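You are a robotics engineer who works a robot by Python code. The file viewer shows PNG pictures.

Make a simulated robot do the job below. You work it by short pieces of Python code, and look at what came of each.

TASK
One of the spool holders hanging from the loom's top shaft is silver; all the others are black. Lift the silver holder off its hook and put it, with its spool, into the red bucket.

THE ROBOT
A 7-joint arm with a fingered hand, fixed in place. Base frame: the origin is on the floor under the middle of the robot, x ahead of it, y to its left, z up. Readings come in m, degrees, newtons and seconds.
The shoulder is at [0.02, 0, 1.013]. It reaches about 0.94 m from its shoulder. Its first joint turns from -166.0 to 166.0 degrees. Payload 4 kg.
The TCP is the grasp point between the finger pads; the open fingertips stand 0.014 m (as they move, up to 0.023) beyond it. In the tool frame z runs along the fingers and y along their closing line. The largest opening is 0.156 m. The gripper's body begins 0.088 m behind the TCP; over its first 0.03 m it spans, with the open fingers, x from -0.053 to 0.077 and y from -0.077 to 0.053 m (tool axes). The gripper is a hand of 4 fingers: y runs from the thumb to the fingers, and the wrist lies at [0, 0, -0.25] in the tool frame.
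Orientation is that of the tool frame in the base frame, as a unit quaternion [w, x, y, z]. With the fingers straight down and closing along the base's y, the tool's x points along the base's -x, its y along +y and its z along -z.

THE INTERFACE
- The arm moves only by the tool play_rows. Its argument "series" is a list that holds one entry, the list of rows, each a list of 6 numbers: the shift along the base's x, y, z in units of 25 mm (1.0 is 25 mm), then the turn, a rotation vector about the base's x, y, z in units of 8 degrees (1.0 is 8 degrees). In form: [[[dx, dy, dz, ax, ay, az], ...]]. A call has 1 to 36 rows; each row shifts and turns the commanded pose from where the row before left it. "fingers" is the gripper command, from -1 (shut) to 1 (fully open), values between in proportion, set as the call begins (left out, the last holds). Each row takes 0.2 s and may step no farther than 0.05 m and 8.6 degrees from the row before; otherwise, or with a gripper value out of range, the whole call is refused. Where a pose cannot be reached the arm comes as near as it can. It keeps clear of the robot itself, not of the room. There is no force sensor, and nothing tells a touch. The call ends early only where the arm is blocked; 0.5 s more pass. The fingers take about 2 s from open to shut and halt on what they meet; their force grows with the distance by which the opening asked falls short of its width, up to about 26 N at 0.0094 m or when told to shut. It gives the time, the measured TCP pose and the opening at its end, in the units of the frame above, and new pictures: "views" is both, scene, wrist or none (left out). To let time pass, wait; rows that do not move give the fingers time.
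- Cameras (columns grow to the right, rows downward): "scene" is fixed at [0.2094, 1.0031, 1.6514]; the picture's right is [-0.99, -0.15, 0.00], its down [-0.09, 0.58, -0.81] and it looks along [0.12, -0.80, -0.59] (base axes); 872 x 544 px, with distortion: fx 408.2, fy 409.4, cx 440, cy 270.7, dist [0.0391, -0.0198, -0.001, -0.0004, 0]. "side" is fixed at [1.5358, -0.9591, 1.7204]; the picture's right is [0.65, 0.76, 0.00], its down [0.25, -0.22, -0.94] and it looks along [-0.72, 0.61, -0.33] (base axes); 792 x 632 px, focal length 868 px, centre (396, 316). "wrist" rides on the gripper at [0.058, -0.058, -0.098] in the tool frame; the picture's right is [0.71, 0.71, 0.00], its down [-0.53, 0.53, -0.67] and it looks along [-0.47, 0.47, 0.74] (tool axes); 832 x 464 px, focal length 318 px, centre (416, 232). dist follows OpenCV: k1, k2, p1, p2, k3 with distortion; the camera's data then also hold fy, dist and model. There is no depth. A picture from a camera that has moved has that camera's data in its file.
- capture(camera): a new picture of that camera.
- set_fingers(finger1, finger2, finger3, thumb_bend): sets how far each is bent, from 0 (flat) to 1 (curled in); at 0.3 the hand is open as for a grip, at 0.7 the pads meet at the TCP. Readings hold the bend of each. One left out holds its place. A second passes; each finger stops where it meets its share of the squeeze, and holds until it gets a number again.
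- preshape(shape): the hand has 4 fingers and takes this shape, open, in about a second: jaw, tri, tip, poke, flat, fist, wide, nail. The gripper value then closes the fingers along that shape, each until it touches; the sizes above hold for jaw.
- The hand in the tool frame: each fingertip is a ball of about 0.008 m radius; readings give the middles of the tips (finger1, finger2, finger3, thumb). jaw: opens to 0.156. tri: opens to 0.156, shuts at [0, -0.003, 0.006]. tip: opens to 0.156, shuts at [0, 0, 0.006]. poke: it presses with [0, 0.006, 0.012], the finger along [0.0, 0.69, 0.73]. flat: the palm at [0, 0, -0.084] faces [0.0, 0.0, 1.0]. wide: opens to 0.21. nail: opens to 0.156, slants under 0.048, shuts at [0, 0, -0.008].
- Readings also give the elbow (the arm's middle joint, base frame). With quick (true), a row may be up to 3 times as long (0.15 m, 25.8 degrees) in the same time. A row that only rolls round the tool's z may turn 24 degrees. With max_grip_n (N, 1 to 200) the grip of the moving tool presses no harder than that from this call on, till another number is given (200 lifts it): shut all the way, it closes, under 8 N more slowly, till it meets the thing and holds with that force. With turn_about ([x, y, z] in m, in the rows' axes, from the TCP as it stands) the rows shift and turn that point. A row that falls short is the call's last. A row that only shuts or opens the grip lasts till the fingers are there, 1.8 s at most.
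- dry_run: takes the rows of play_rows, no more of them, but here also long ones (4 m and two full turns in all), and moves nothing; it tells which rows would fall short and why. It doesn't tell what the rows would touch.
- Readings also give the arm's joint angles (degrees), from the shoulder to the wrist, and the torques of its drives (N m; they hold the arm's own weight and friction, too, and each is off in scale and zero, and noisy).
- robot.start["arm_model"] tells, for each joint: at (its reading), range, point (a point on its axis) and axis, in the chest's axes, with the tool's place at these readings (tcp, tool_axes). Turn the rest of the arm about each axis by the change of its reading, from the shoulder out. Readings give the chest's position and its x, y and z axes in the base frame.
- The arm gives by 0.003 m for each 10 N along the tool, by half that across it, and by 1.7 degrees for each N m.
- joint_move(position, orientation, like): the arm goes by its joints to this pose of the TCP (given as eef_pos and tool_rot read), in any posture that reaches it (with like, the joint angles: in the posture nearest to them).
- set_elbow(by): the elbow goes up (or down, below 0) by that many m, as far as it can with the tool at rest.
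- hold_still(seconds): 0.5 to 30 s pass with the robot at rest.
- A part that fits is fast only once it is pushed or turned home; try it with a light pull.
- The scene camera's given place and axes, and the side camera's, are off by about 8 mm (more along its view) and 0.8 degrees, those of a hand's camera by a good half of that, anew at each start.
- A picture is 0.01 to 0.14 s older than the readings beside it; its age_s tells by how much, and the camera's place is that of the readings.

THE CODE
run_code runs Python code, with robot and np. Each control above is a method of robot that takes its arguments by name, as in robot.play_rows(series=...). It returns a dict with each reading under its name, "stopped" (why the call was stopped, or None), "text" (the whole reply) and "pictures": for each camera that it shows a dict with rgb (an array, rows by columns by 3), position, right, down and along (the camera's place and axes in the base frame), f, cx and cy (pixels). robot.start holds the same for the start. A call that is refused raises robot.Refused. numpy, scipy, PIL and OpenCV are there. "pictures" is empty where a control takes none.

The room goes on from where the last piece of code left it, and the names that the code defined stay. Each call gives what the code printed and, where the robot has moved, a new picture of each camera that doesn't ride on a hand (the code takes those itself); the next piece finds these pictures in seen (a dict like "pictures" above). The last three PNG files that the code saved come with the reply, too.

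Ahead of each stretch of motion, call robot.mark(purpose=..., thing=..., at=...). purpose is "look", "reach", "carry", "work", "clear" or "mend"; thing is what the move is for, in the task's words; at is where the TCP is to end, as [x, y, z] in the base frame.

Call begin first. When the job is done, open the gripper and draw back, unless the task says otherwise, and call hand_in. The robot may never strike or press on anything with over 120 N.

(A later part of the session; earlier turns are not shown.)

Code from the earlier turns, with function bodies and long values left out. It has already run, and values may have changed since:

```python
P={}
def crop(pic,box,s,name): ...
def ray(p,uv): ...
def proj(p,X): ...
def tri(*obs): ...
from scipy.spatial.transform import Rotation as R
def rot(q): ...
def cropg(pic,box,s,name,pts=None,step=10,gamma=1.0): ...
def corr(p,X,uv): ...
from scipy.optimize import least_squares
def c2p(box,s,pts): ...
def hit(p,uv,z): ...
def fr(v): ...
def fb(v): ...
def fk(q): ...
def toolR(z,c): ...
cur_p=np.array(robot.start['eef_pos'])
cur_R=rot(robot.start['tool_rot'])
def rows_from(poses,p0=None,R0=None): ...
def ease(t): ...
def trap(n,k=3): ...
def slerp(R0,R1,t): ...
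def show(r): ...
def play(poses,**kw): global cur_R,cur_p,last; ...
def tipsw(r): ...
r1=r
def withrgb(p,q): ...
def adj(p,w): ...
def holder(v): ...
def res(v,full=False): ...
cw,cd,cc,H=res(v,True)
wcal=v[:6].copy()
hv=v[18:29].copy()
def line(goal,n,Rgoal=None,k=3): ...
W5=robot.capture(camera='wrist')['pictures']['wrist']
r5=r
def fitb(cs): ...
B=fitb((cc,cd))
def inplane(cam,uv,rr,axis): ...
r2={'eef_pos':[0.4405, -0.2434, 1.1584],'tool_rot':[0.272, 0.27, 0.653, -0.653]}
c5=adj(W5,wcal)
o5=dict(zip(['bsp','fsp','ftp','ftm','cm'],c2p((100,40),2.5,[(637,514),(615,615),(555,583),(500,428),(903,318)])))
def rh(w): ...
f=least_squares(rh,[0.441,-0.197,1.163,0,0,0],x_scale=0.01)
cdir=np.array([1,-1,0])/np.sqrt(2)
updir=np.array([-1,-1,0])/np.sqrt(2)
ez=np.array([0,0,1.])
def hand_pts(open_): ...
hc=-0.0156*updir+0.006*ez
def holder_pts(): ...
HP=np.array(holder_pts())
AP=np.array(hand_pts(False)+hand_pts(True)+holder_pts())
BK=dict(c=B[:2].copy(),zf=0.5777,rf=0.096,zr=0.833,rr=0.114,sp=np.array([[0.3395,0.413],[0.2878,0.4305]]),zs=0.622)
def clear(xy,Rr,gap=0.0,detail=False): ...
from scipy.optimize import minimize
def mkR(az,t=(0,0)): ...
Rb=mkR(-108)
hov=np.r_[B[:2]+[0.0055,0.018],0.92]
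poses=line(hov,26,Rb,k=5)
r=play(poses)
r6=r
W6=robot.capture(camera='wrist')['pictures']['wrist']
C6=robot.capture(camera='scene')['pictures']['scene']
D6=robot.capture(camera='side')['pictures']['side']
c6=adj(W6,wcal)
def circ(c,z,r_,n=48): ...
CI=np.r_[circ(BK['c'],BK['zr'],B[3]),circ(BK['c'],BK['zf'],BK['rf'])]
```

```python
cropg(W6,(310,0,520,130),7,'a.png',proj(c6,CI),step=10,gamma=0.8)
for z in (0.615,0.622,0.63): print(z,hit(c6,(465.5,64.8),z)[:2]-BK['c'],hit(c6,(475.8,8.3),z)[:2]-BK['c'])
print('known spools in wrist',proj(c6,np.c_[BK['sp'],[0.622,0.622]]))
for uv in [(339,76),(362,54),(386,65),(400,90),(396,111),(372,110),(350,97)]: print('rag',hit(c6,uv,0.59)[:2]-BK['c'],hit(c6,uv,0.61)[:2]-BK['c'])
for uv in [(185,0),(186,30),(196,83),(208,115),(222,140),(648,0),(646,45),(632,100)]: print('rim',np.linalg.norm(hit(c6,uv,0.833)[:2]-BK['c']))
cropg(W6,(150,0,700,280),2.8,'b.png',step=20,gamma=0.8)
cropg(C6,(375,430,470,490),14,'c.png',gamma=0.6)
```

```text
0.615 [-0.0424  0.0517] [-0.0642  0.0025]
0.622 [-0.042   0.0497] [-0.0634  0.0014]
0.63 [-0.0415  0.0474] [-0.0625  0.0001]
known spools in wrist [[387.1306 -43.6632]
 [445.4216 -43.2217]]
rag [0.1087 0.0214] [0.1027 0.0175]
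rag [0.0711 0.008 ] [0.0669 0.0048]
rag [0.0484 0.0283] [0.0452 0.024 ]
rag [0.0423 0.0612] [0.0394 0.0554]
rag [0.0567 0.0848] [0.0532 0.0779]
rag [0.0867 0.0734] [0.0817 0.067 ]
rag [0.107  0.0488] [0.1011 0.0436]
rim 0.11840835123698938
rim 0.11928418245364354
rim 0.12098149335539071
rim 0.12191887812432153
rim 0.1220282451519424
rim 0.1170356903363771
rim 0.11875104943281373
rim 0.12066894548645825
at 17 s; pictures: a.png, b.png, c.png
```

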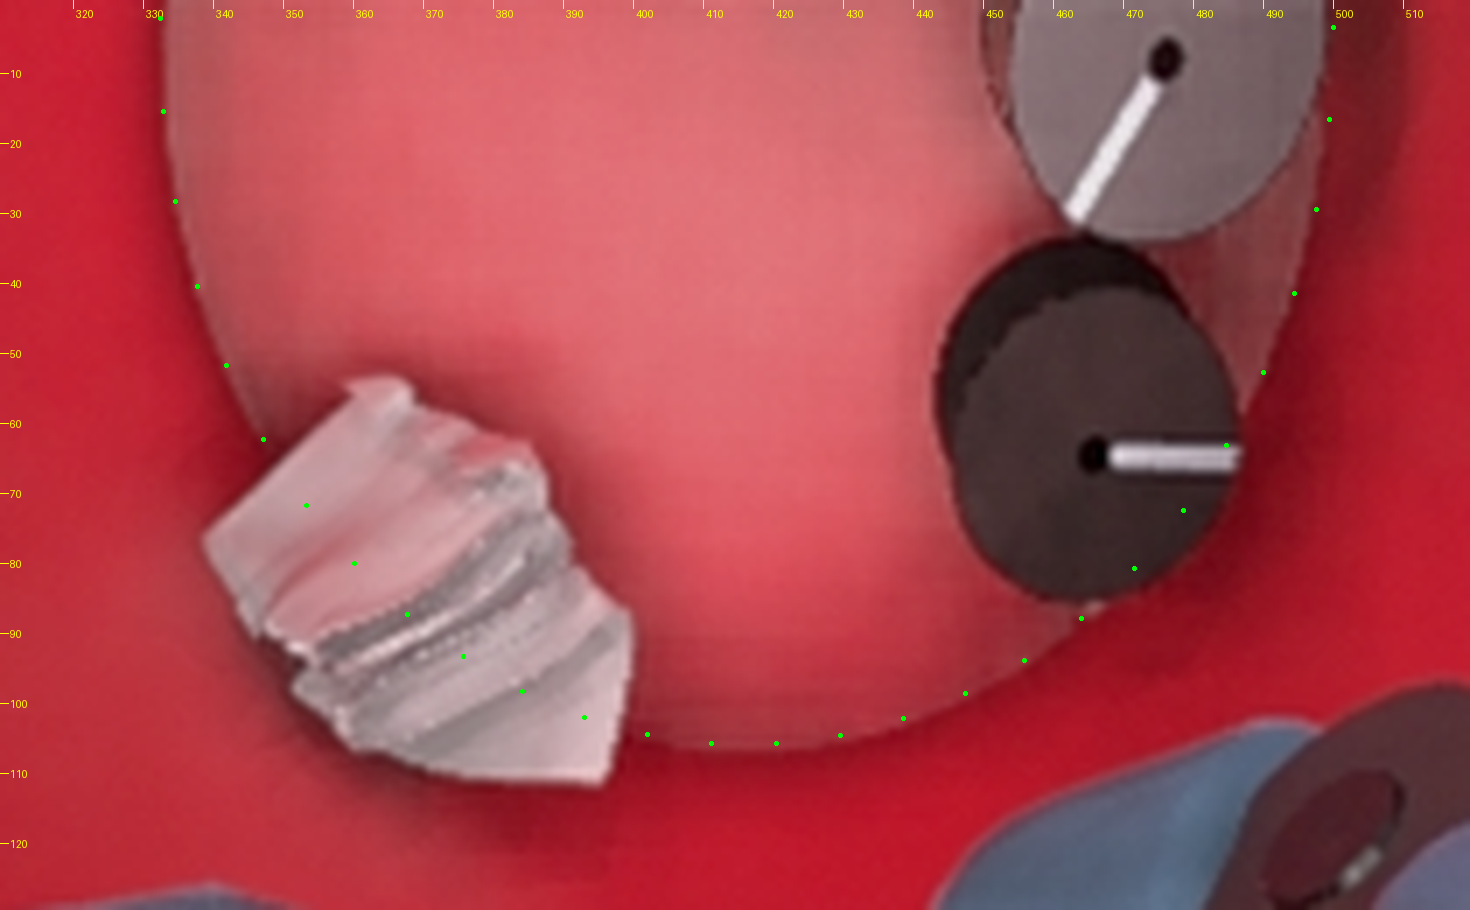

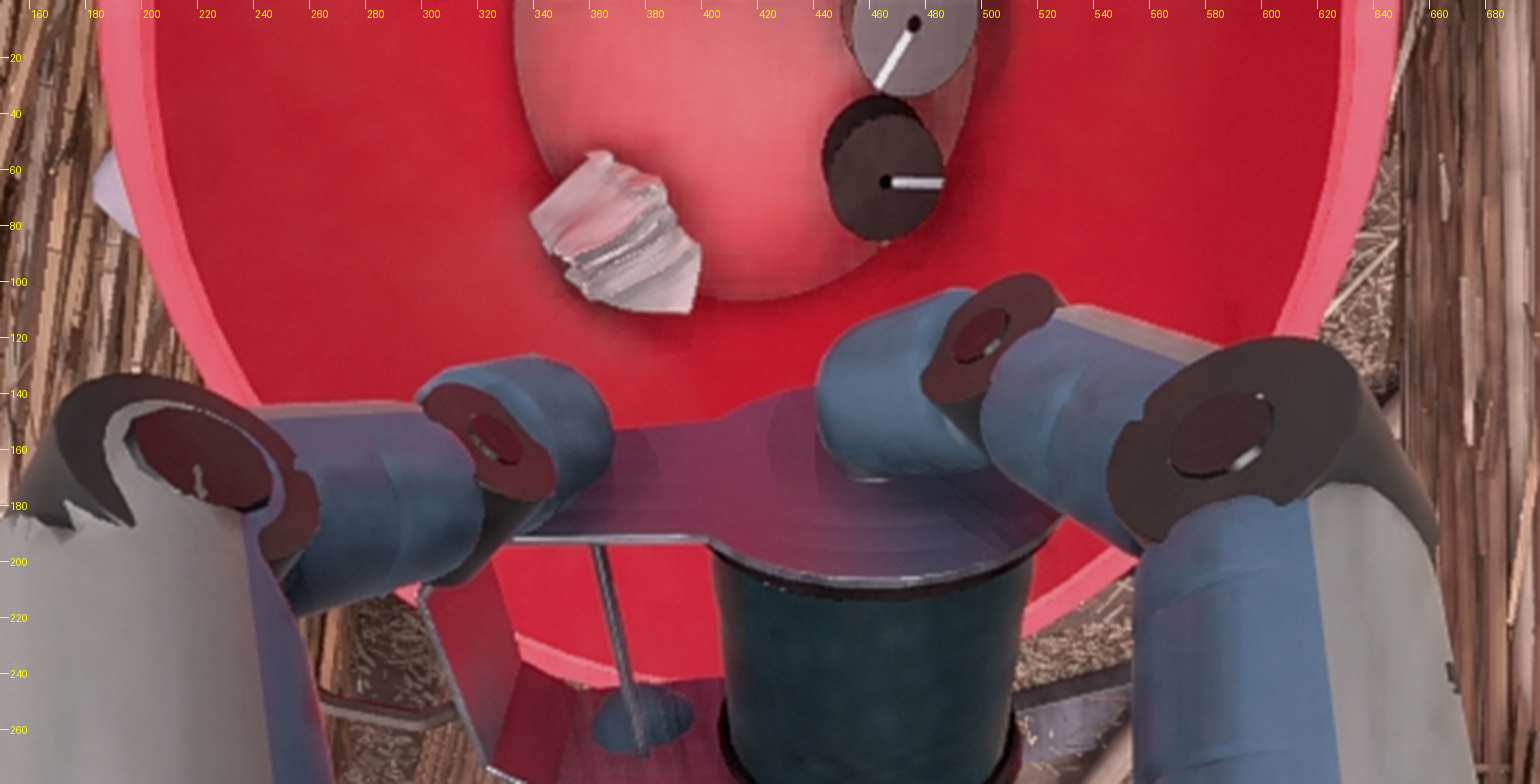

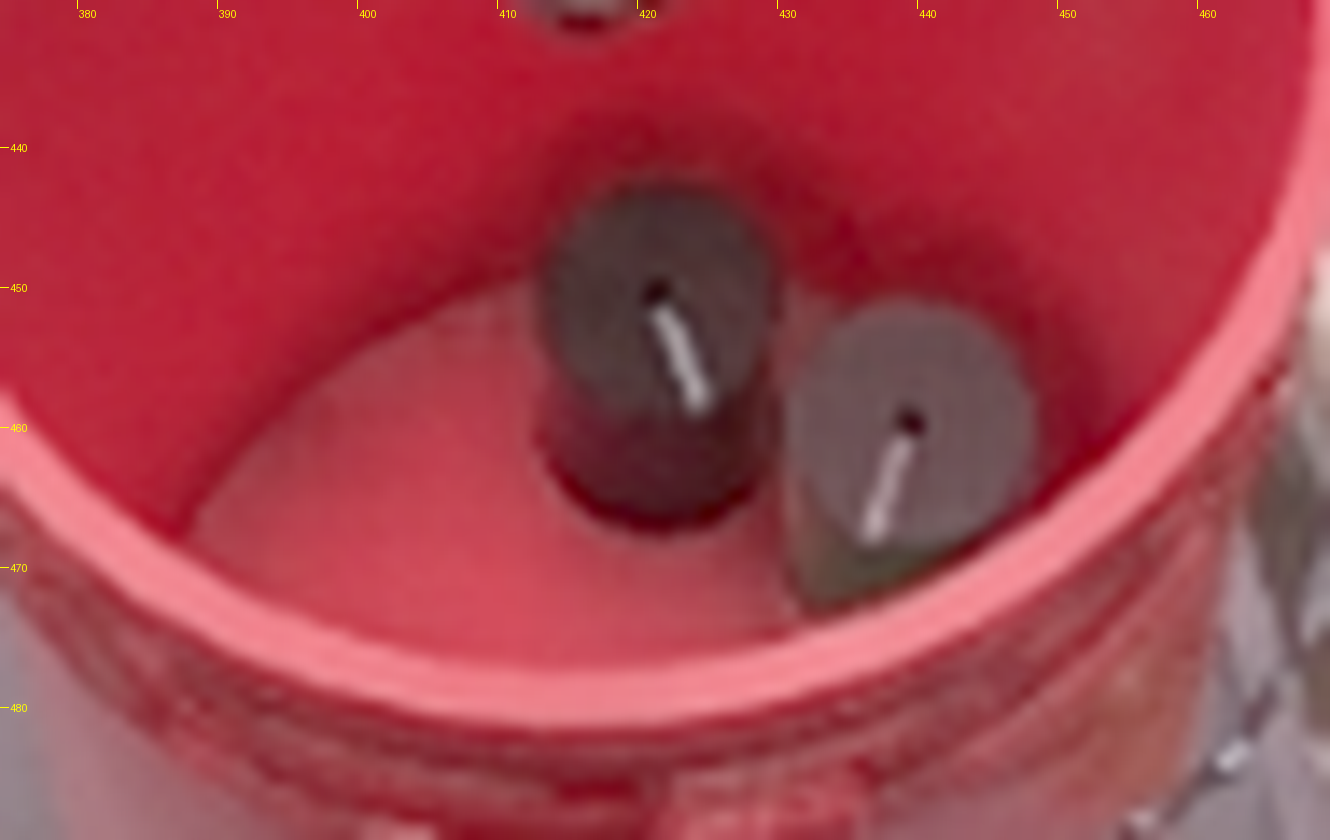

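```python
BK['sp']=np.array([[0.3395,0.413],[0.2878,0.4305],BK['c']+[-0.0634,0.0014],BK['c']+[-0.042,0.0497]])
BK['rr']=0.1135
print('inner rim',[np.linalg.norm(hit(c6,uv,0.833)[:2]-BK['c']).round(4) for uv in c2p((150,0),2.8,[(153,30),(175,220),(255,400),(1341,30),(1320,190),(1275,330),(550,648),(640,675),(1050,600)])])
tipsnow=np.array(r6['fingertips'])
def hand_pts(open_,ro=0.050):
    pts=[]
    E=[np.array(e,float) for e in ([1,0,0],[0,1,0],[-1,0,0],[0,-1,0])]
    for e,t in zip(E,tipsnow):
        lat=t-e*(t@e)-ez*t[2]
        if open_: ch=[0.044*e-0.088*ez,0.073*e-0.049*ez,(0.0575+(ro-0.05)*0.6)*e-0.015*ez,ro*e+0.006*ez]
        else:
            dr=(t@e)-0.037
            ch=[0.044*e-0.088*ez,0.071*e-0.045*ez+0.45*lat,(0.053+0.5*dr)*e-0.016*ez+0.8*lat,t]
        for a,b in zip(ch[:-1],ch[1:]):
            for s_ in np.linspace(0,1,4): pts.append(np.r_[a+(b-a)*s_,0.0095])
    for s_ in (-0.012,0.012):
        pts.append(np.r_[0.109*cdir-0.114*ez+s_*updir,0.001]);pts.append(np.r_[0.094*cdir-0.1*ez+s_*updir,0.001])
    for zz in (-0.15,-0.2,-0.23): pts.append(np.r_[zz*ez,0.05])
    return pts
def holder_pts():
    pts=[]
    for sgn in (-1,-0.5,0,0.5,1):
        for a in np.linspace(0,2*np.pi,12,endpoint=False): pts.append(np.r_[hc+sgn*0.0245*cdir+0.0245*(np.cos(a)*updir+np.sin(a)*ez),0])
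    for sgn in (-1,1):
        for l in (0.02,0.03,0.04,0.05): pts.append(np.r_[hc+sgn*0.0245*cdir+l*updir+0.012*ez,0])
        pts.append(np.r_[hc+sgn*0.012*cdir+0.088*updir,0.002]);pts.append(np.r_[hc+sgn*0.018*cdir+0.072*updir,0.002])
    pts.append(np.r_[hc+0.093*updir,0.002])
    return pts
HP=np.array(holder_pts());AP=np.array(hand_pts(False)+hand_pts(True)+holder_pts())
from scipy.optimize import differential_evolution as de
for gap in (0,0.005,0.01,0.015,0.02):
    for tmax in (0.01,14):
        o=de(lambda w:-clear(BK['c']+w[:2],mkR(w[2],w[3:]),gap)+0.0001*np.hypot(*w[3:]),[(-0.04,0.04),(-0.04,0.04),(-200,-40),(-tmax,tmax),(-tmax,tmax)],seed=1,popsize=12,maxiter=70,tol=1e-3,polish=False)
        w=o.x;print(gap,w,np.round(clear(BK['c']+w[:2],mkR(w[2],w[3:]),gap,True),4))
```

```text
inner rim [np.float64(0.1103), np.float64(0.1115), np.float64(0.1118), np.float64(0.1087), np.float64(0.1086), np.float64(0.1097), np.float64(0.112), np.float64(0.1122), np.float64(0.1129)]
0 [   0.0173    0.0081 -110.9104    0.0076   -0.0083] [ 0.6082 -0.0001 82.     -0.0001 62.    ]
0 [   0.0196    0.0112 -108.7609    1.4585   -4.7251] [ 0.6104  0.0013 82.      0.0013  6.    ]
0.005 [   0.0168    0.0074 -111.2603    0.0088   -0.008 ] [ 0.6132  0.0009 82.      0.0009 64.    ]
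0.005 [   0.019     0.0159 -104.67      4.6691   -5.7056] [  0.6167   0.0024 182.       0.0024  62.    ]
0.01 [   0.0167    0.007  -111.6519    0.0099   -0.0078] [ 0.6182  0.0016 82.      0.0016 64.    ]
0.01 [   0.0186    0.0134 -106.1501    2.7648   -5.7664] [ 0.6211  0.0035 82.      0.0035 64.    ]
0.015 [   0.0162    0.007  -111.3668    0.0021   -0.0082] [ 0.6232  0.0023 82.      0.0023 65.    ]
0.015 [   0.0182    0.0123 -107.0991    2.4621   -5.4469] [  0.6259   0.0043 182.       0.0043  64.    ]
0.02 [   0.0154    0.0071 -110.8327    0.0048   -0.0021] [ 0.6282  0.0034 82.      0.0034 66.    ]
0.02 [   0.0181    0.0122 -107.0199    0.6688  -10.1207] [  0.6318   0.0055 182.       0.0055  77.    ]
at 17 s; pictures: none, as the robot has not moved
```

```python
Rp=mkR(-107,(2.8,-5.2));xy=BK['c']+[0.019,0.0135]
for g in (0,0.004,0.03,0.1,0.2,0.25): print(g,np.round(clear(xy,Rp,g,True),4))
mid=np.r_[xy,0.70]
ts=trap(11)
poses=[]
for t in ts:
    s_=min(1,t/0.35);s_=ease(s_)
    poses.append((np.r_[cur_p[:2]+(xy-cur_p[:2])*s_,cur_p[2]+(mid[2]-cur_p[2])*t],slerp(cur_R,Rp,s_)))
print(robot.dry_run(series=[rows_from(poses+[(np.r_[xy,0.605],Rp)])])['text'])
robot.mark(purpose='carry',thing='silver spool holder',at=[float(xy[0]),float(xy[1]),0.612])
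r=play(poses);r7=r
W7=robot.capture(camera='wrist')['pictures']['wrist']
C7=robot.capture(camera='scene')['pictures']['scene']
D7=robot.capture(camera='side')['pictures']['side']
c7=adj(W7,wcal)
SP=np.c_[BK['sp'],[0.622]*4]
cropg(W7,(0,0,832,464),1.8,'a.png',proj(c7,np.r_[CI[48:],SP]),step=50,gamma=0.7)
cropg(C7,(330,320,510,540),5,'b.png',gamma=0.7)
cropg(D7,(440,300,610,540),4,'c.png')
```

```text
0 [ 0.611   0.0019 82.      0.001   6.    ]
0.004 [ 0.615   0.0022 82.      0.0014 62.    ]
0.03 [ 0.641   0.004  82.      0.0093 66.    ]
0.1 [  0.711    0.0088  82.       0.0638 138.    ]
0.2 [  0.811    0.0156  82.       0.1602 161.    ]
0.25 [  0.861    0.019   82.       0.2091 161.    ]
every row is in reach
fingertips at the last pose, as now bent (base frame): [[0.327, 0.467, 0.596], [0.343, 0.523, 0.601], [0.375, 0.513, 0.604], [0.369, 0.459, 0.6]]
stopped None
time 20.0
eef_pos [0.3503, 0.4899, 0.6987]
tool_rot [0.05, -0.242, 0.969, 0.012]
grip_width 0.0625
bend [0.58, 0.59, 0.59, 0.53]
fingertips [[0.0327, -0.0099, 0.0045], [-0.0062, 0.0321, 0.0024], [-0.0307, 0.0089, 0.0025], [-0.0006, -0.0373, 0.0044]]
joint angles [-23.0, 69.6, 54.8, 81.1, 113.2, -58.8, 154.9]
joint torques [-0.34, -17.53, 9.28, -8.83, 0.13, -0.06, 0.06]
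elbow [0.2977, 0.1486, 1.1066]
err mm [-0.6424 -1.0694 -1.3   ] deg [-0.0806 -0.0296  0.0403]
at 20 s; pictures: scene, side, a.png, b.png, c.png
```

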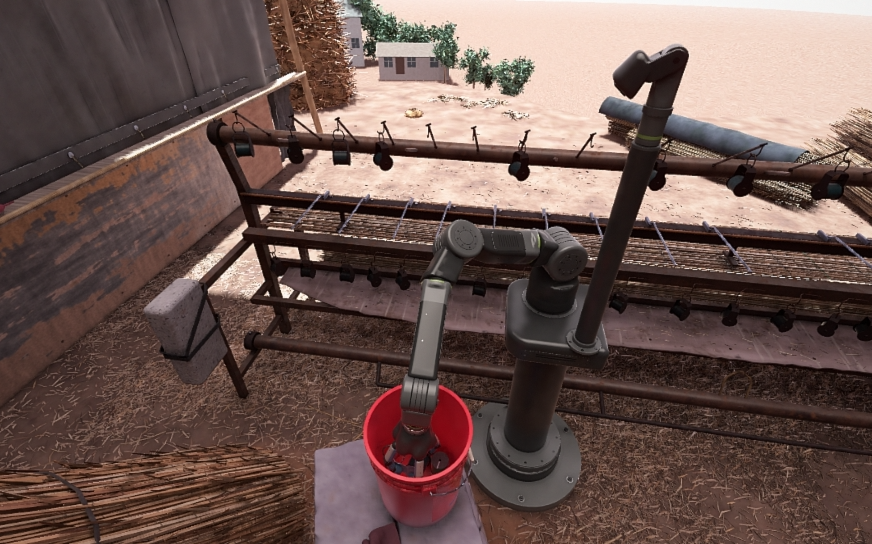

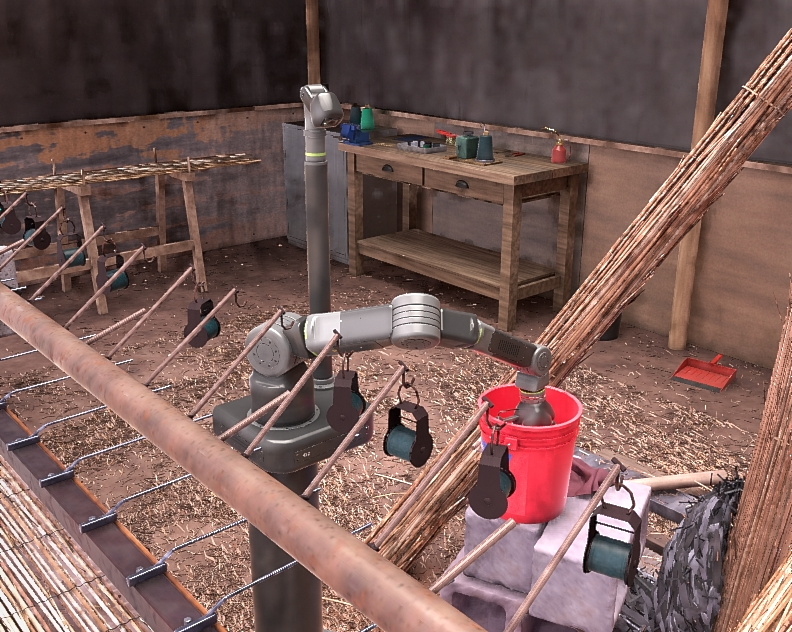

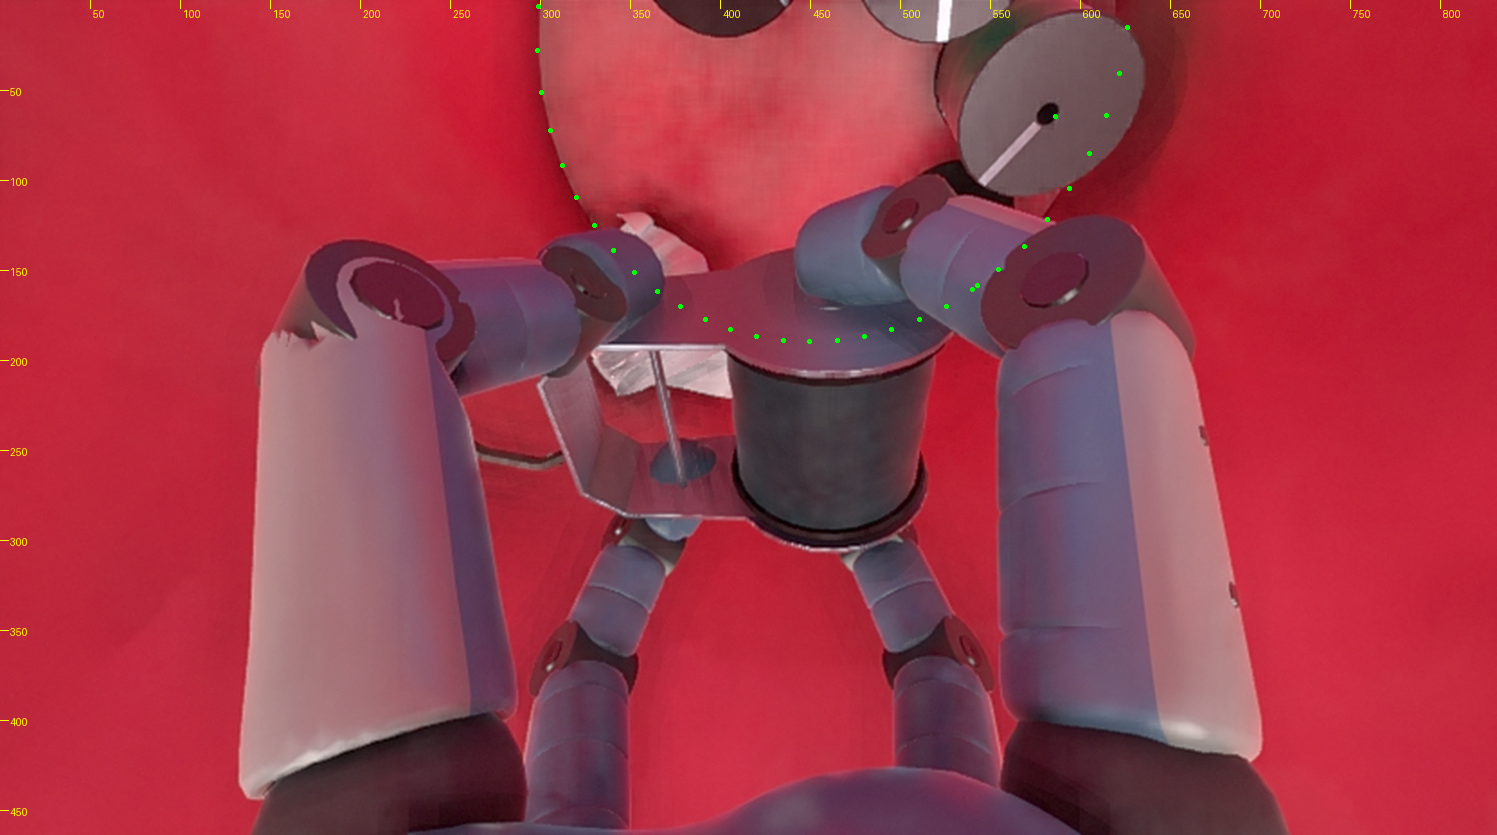

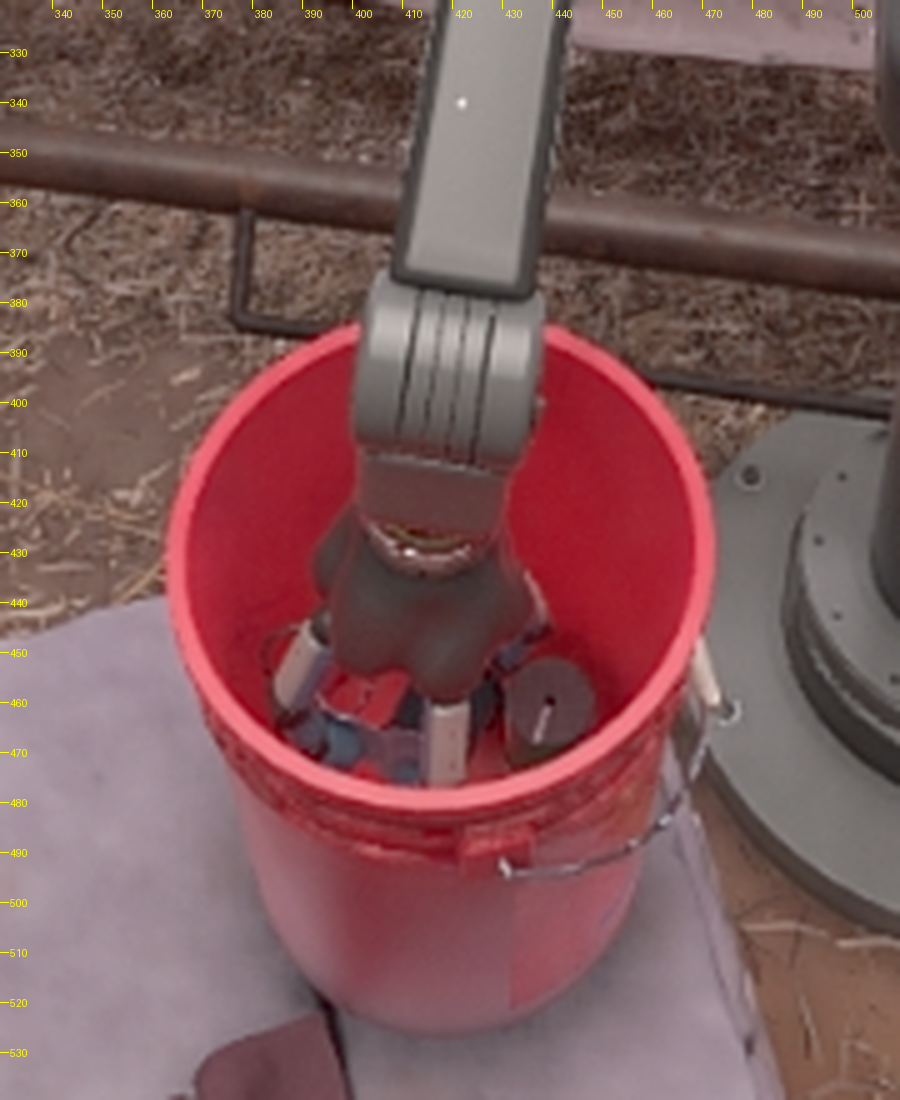

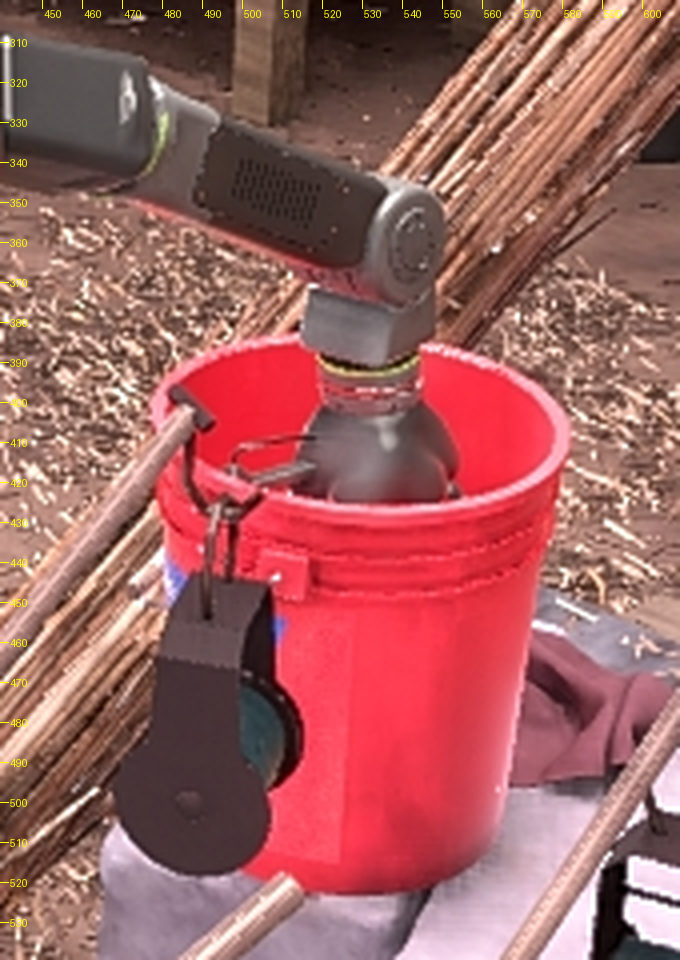

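```python
print('sp3',tri((c6,(475.9,8.1)),(c7,(581.7,62.8))))
print('sp3 mark end',tri((c6,(462.7,30.3)),(c7,(545,101))))
print('rag tip',tri((c6,(358.5,54.3)),(c7,(342,119))))
print('rag2',tri((c6,(351,97.5)),(c7,(342.5,219))))
cropg(W7,(280,0,660,240),4,'a.png',proj(c7,np.r_[CI[48:],SP]),step=20,gamma=0.8)
for nm,cam,L in (('s1 top',c7,[(372,8),(403,20),(430,8)]),('s2 top',c7,[(485,8),(520,23)])):
    k=0 if nm[1]=='1' else 1
    print(nm,[np.linalg.norm(hit(cam,uv,0.62)[:2]-BK['sp'][k]).round(4) for uv in L])
```

```text
sp3 (array([0.2681, 0.48  , 0.6157]), [0.0005, 0.0005])
sp3 mark end (array([0.2857, 0.495 , 0.6156]), [0.0006, 0.0006])
rag tip (array([0.407 , 0.4825, 0.5957]), [0.0015, 0.0015])
rag2 (array([0.4143, 0.5126, 0.6563]), [0.0051, 0.0051])
s1 top [np.float64(0.0247), np.float64(0.0247), np.float64(0.0233)]
s2 top [np.float64(0.0261), np.float64(0.0242)]
at 20 s; pictures: a.png
```

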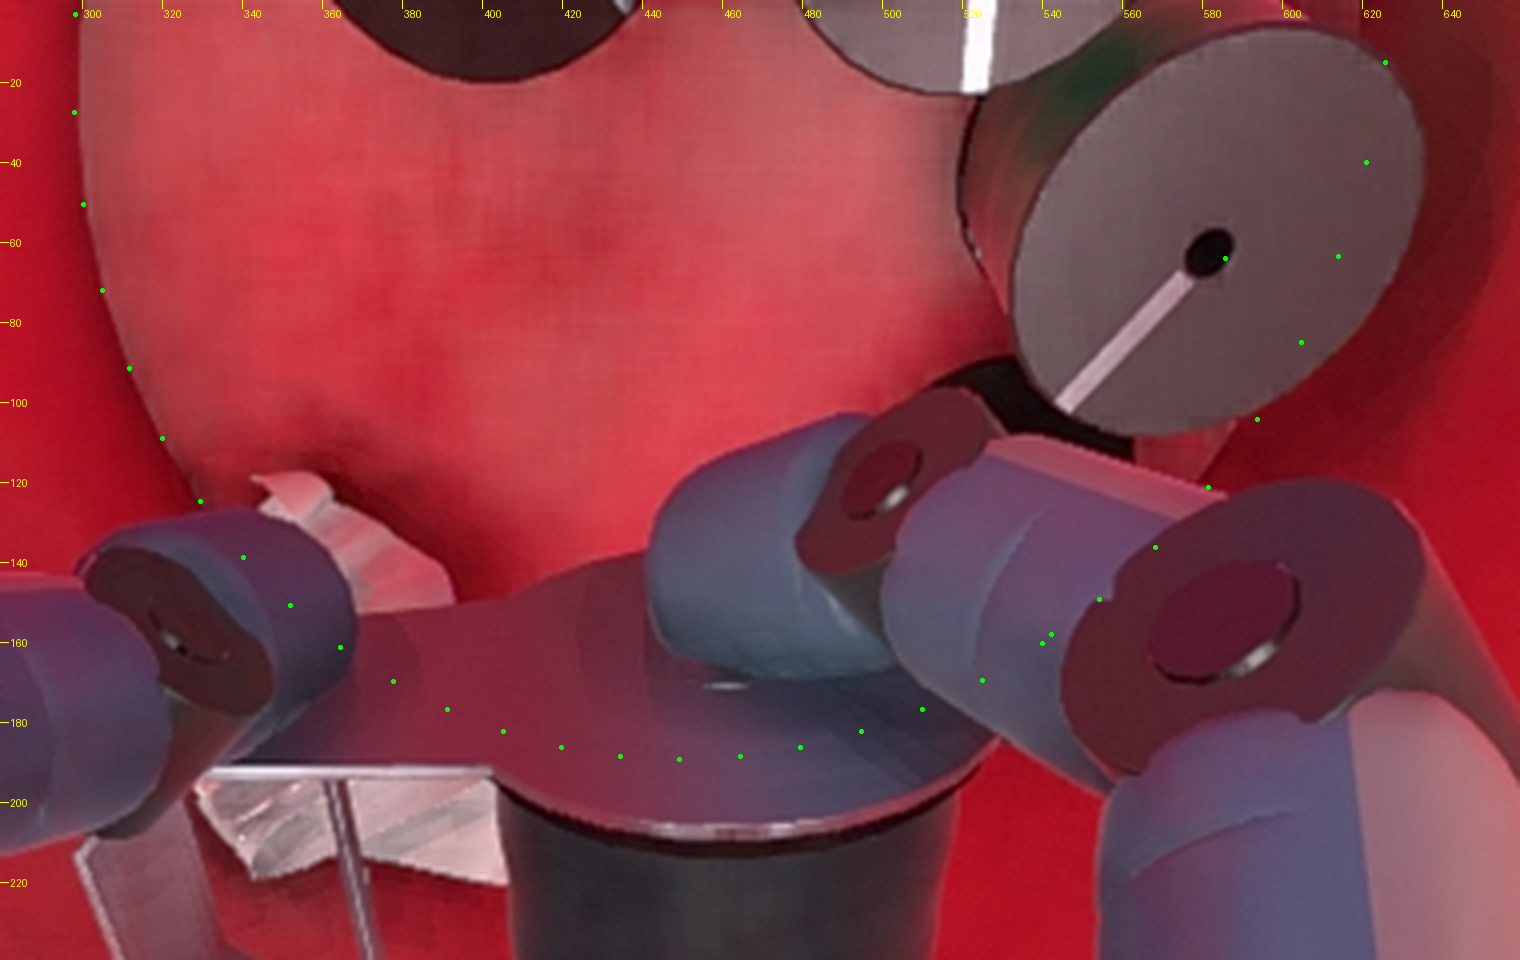

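```python
xy2=xy+[0.0,0.0]
poses=[(np.r_[xy2,z],Rp) for z in (0.690,0.673,0.655,0.640,0.628,0.620,0.615,0.611)]
robot.mark(purpose='carry',thing='silver spool holder',at=[float(xy2[0]),float(xy2[1]),0.611])
r=play(poses);r8=r
W8=robot.capture(camera='wrist')['pictures']['wrist']
C8=robot.capture(camera='scene')['pictures']['scene']
D8=robot.capture(camera='side')['pictures']['side']
c8=adj(W8,wcal)
SP=np.c_[BK['sp'],[0.616]*4]
cropg(W8,(0,0,832,464),1.8,'a.png',proj(c8,np.r_[circ(BK['c'],0.573,0.096),SP]),step=50,gamma=0.7)
cropg(C8,(330,320,510,540),5,'b.png',gamma=0.7)
cropg(D8,(440,300,610,540),4,'c.png')
```

```text
stopped None
time 22.2
eef_pos [0.3516, 0.4915, 0.609]
tool_rot [0.05, -0.242, 0.969, 0.012]
grip_width 0.0568
bend [0.58, 0.59, 0.6, 0.55]
fingertips [[0.032, -0.0106, 0.0038], [-0.0069, 0.0311, 0.0038], [-0.0296, 0.0115, 0.0032], [-0.0002, -0.0345, 0.0053]]
joint angles [-26.9, 78.5, 49.1, 75.8, 108.9, -52.5, 156.0]
joint torques [-0.76, -19.2, 9.01, -7.28, 0.12, -0.03, 0.07]
elbow [0.2952, 0.1722, 1.0544]
err mm [ 0.6576  0.5306 -2.    ] deg [-0.0806 -0.0296  0.0403]
at 22 s; pictures: scene, side, a.png, b.png, c.png
```

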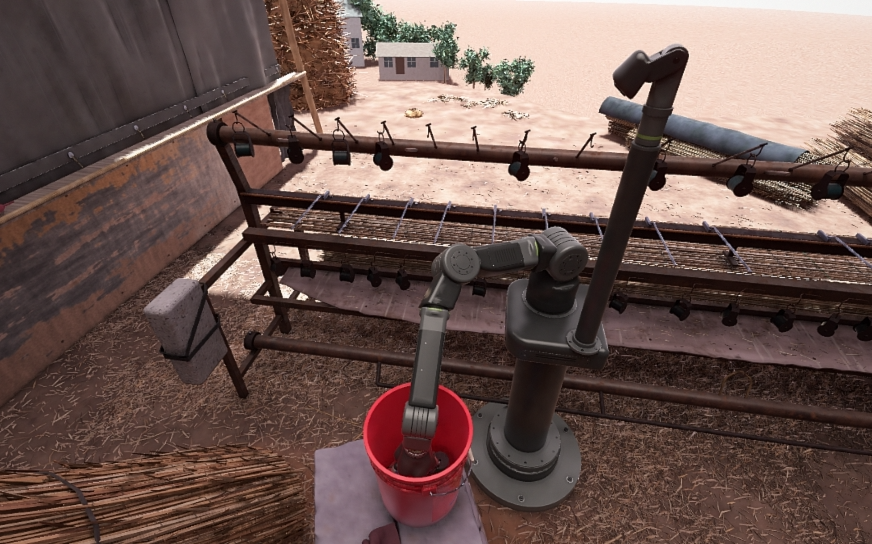

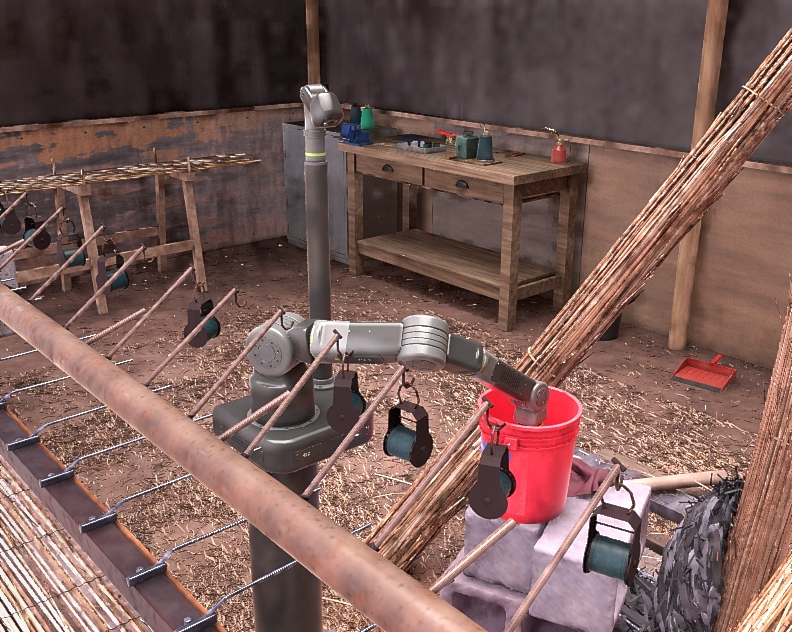

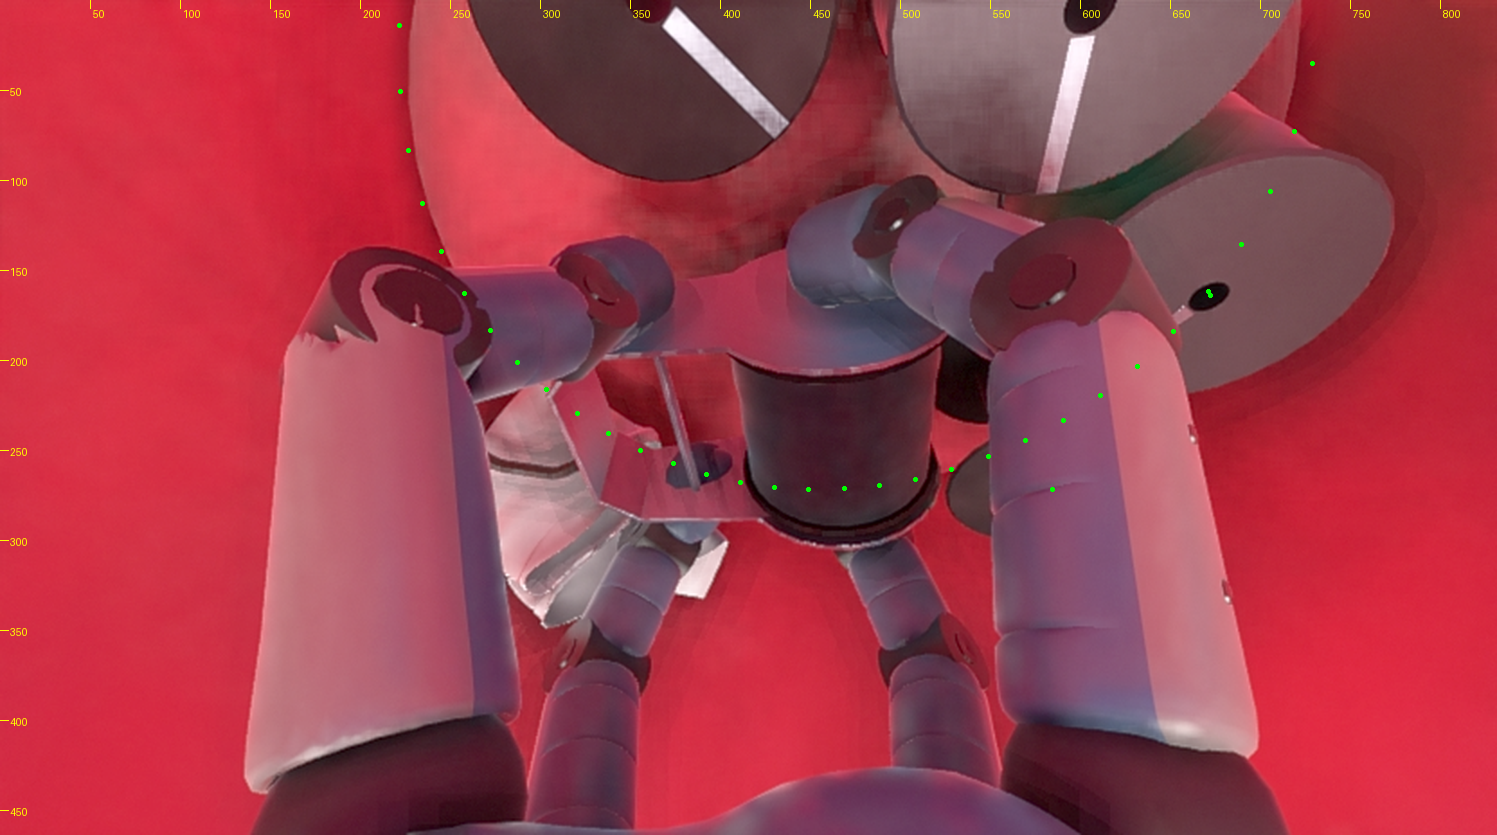

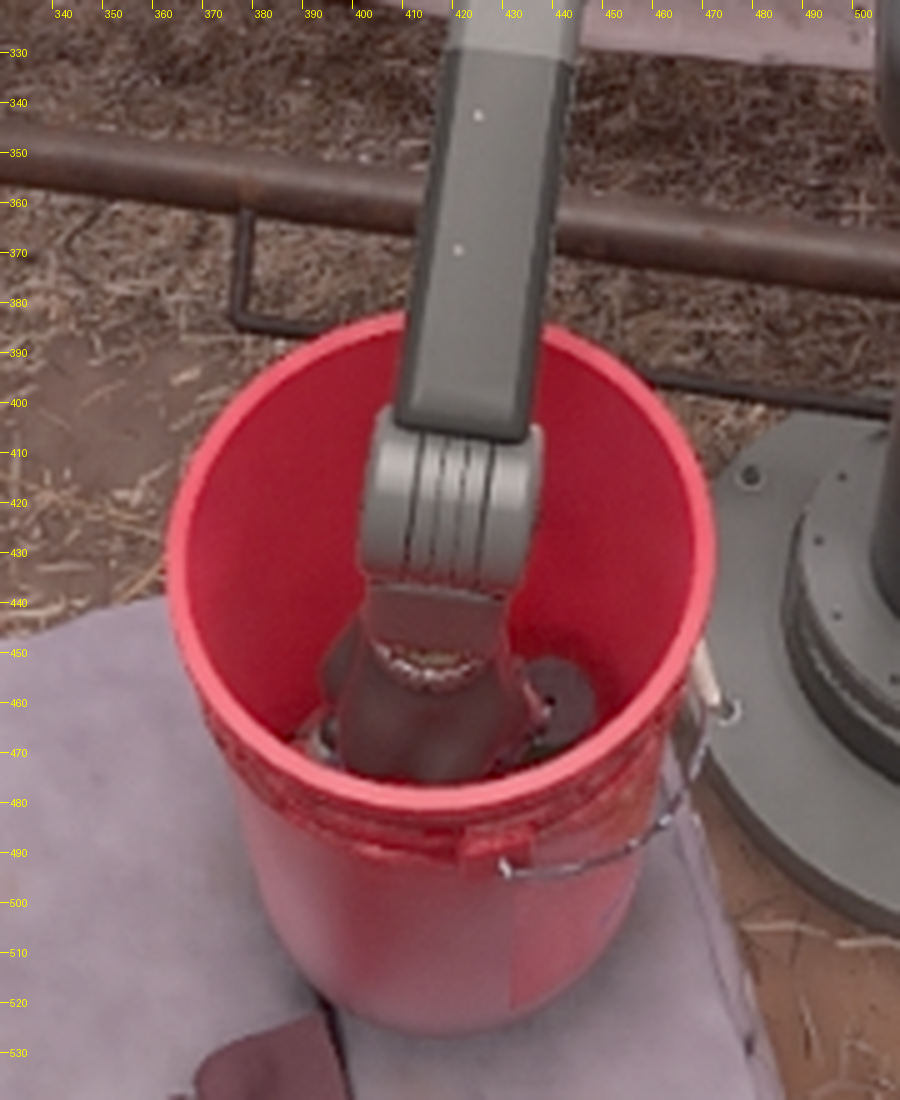

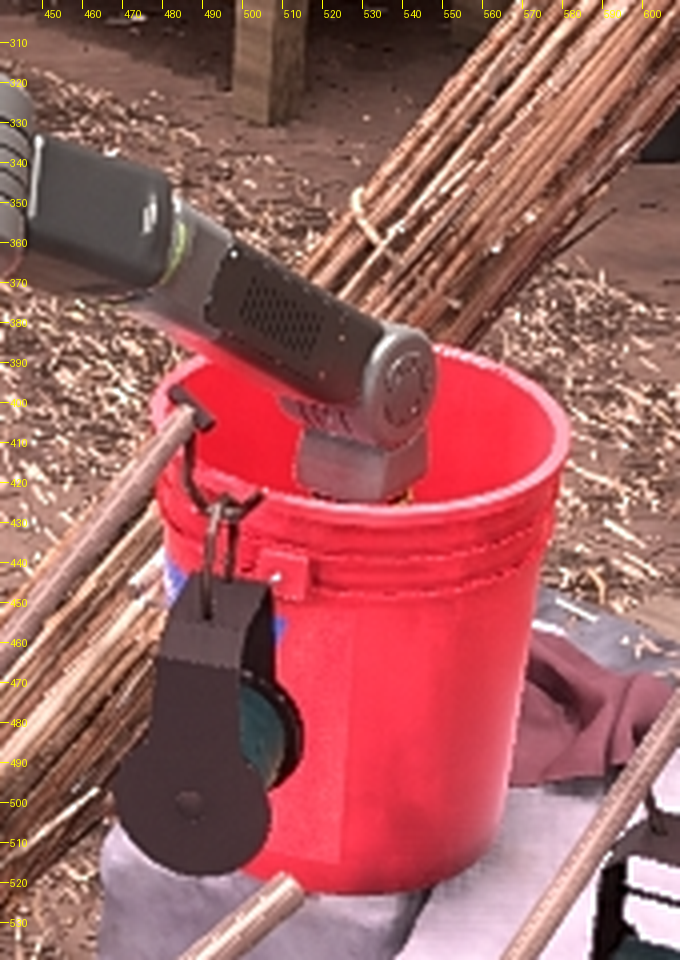

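```python
robot.mark(purpose='clear',thing='silver spool holder',at=[float(xy2[0]),float(xy2[1]),0.611])
r=play([(cur_p,cur_R)],fingers=0.12)
W9=robot.capture(camera='wrist')['pictures']['wrist']
c9=adj(W9,wcal)
cropg(W9,(0,0,832,464),1.8,'a.png',proj(c9,SP),step=50,gamma=0.7)
```

```text
stopped None
time 23.7
eef_pos [0.3517, 0.4916, 0.6088]
tool_rot [0.05, -0.242, 0.969, 0.012]
grip_width 0.0881
bend [0.48, 0.48, 0.48, 0.47]
fingertips [[0.0522, -0.0005, 0.0054], [0.0009, 0.0514, 0.0057], [-0.0524, 0.0007, 0.0065], [0.0004, -0.0516, 0.0058]]
joint angles [-26.9, 78.5, 49.1, 75.8, 108.9, -52.5, 155.9]
joint torques [-0.46, -18.6, 8.07, -7.01, 0.22, -0.07, 0.07]
elbow [0.2958, 0.1703, 1.0538]
err mm [ 0.7576  0.6306 -2.2   ] deg [-0.0806 -0.0296  0.0403]
at 24 s; pictures: scene, side, a.png
```

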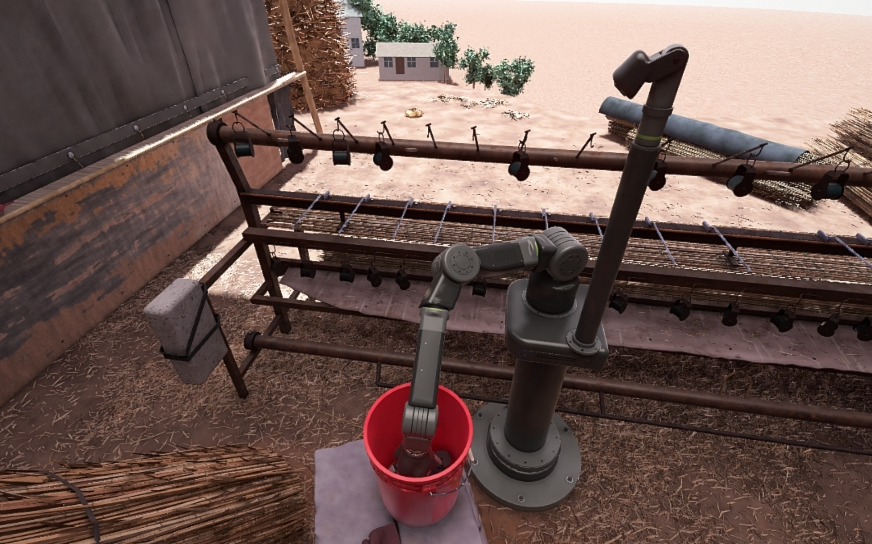

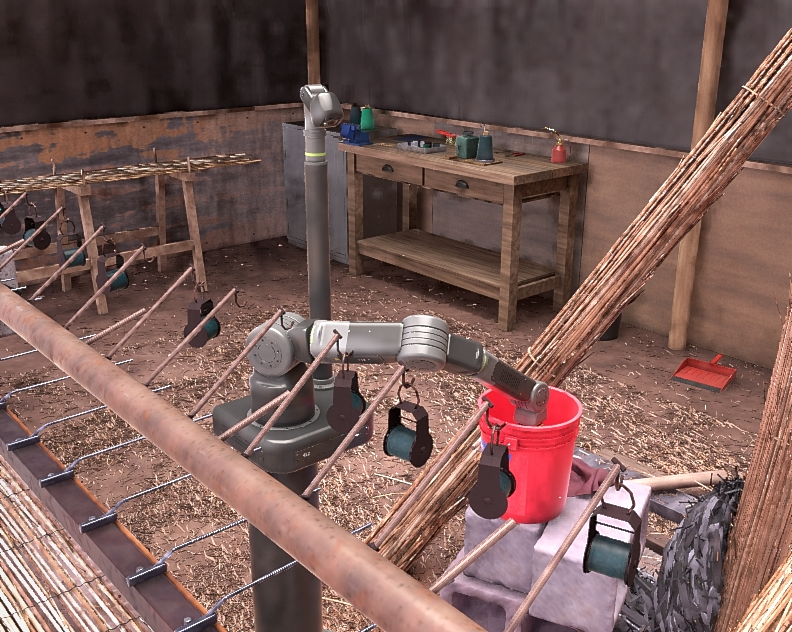

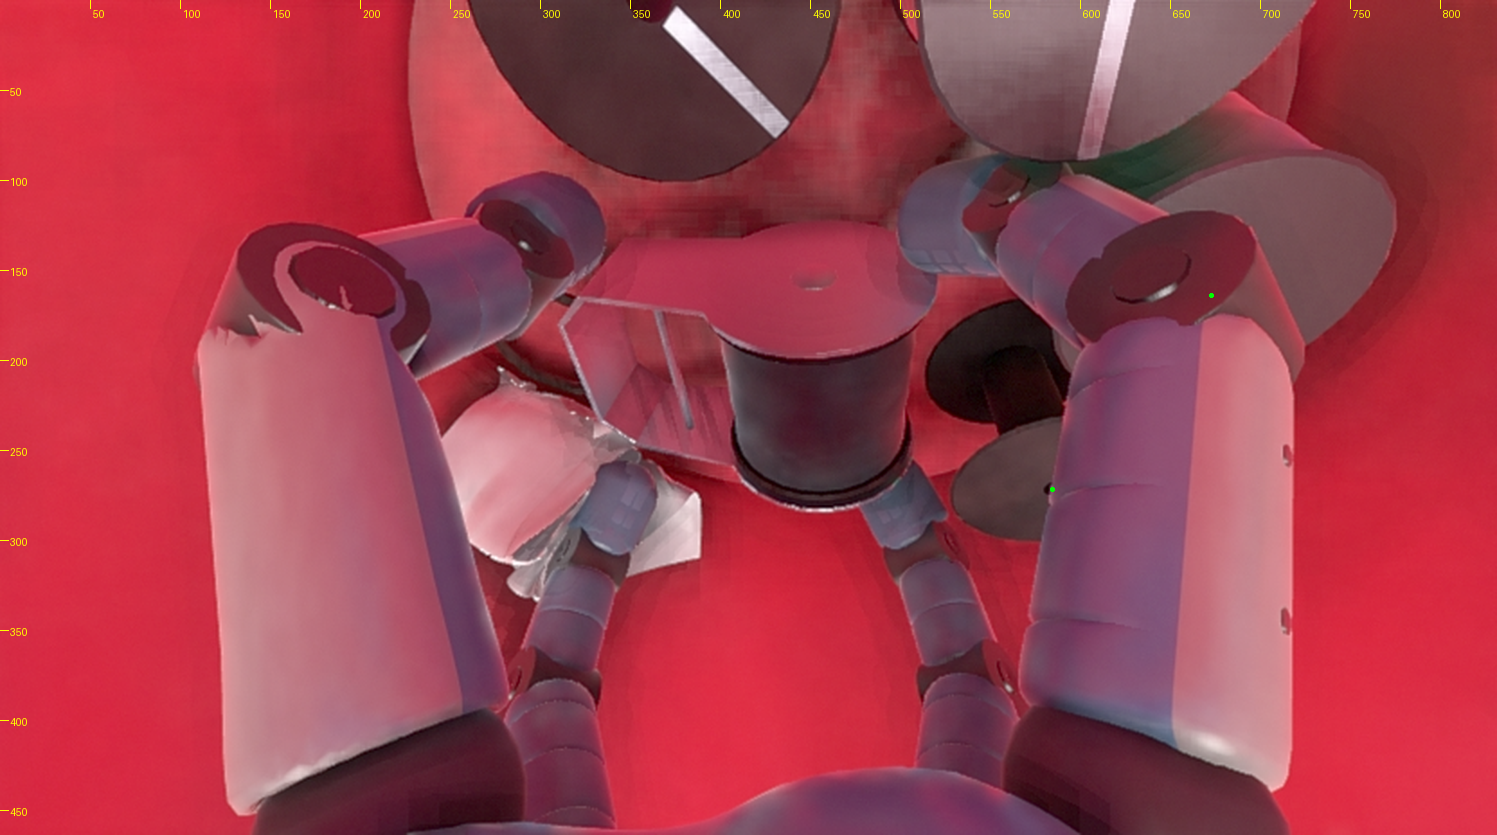

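```python
robot.mark(purpose='clear',thing='silver spool holder',at=[float(xy2[0]),float(xy2[1]),1.0])
poses=[(np.r_[xy2,z],Rp) for z in (0.617,0.628,0.645,0.668,0.697,0.730,0.765,0.800,0.833,0.860,0.875)]
r=play(poses)
WA=robot.capture(camera='wrist')['pictures']['wrist']
cropg(WA,(250,0,650,260),3.5,'a.png',proj(adj(WA,wcal),SP),step=50,gamma=0.7)
if r['stopped'] is None:
    r=play(line(np.r_[xy2,1.0],6,k=2),fingers=1)
WB=robot.capture(camera='wrist')['pictures']['wrist']
CB=robot.capture(camera='scene')['pictures']['scene']
cropg(WB,(250,0,650,260),3.5,'b.png',step=50,gamma=0.7)
im=np.concatenate([P['scene']['rgb'][370:535,350:490],CB['rgb'][370:535,350:490]],1)
cropg(im,(0,0,280,165),5.5,'c.png',step=1000,gamma=0.7)
```

```text
stopped None
time 26.4
eef_pos [0.3508, 0.4894, 0.873]
tool_rot [0.05, -0.243, 0.969, 0.012]
grip_width 0.0875
bend [0.48, 0.48, 0.48, 0.47]
fingertips [[0.0522, -0.0005, 0.0054], [-0.001, 0.0518, 0.0067], [-0.0514, -0.0007, 0.0061], [0.0004, -0.0516, 0.0058]]
joint angles [-18.7, 56.1, 66.0, 79.1, 123.8, -73.9, 148.9]
joint torques [-1.45, -16.41, 9.18, -9.96, 0.13, -0.16, 0.14]
elbow [0.2744, 0.1234, 1.1843]
err mm [-0.1424 -1.5694 -2.    ] deg [-0.0863 -0.0311  0.1513]
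stopped None
time 28.0
eef_pos [0.3509, 0.491, 0.9992]
tool_rot [0.05, -0.243, 0.969, 0.012]
grip_width 0.1557
bend [0.3, 0.3, 0.3, 0.3]
fingertips [[0.0862, -0.0002, 0.0058], [-0.0001, 0.0862, 0.0061], [-0.0855, -0.0003, 0.0068], [0.0004, -0.0859, 0.0063]]
joint angles [-20.7, 49.9, 71.2, 67.2, 129.0, -87.8, 143.4]
joint torques [-1.28, -15.87, 7.72, -10.28, 0.11, -0.21, 0.05]
elbow [0.2479, 0.1219, 1.2146]
err mm [-0.0424  0.0306 -0.8   ] deg [-0.0863 -0.0311  0.1513]
at 28 s; pictures: scene, side, a.png, b.png, c.png
```

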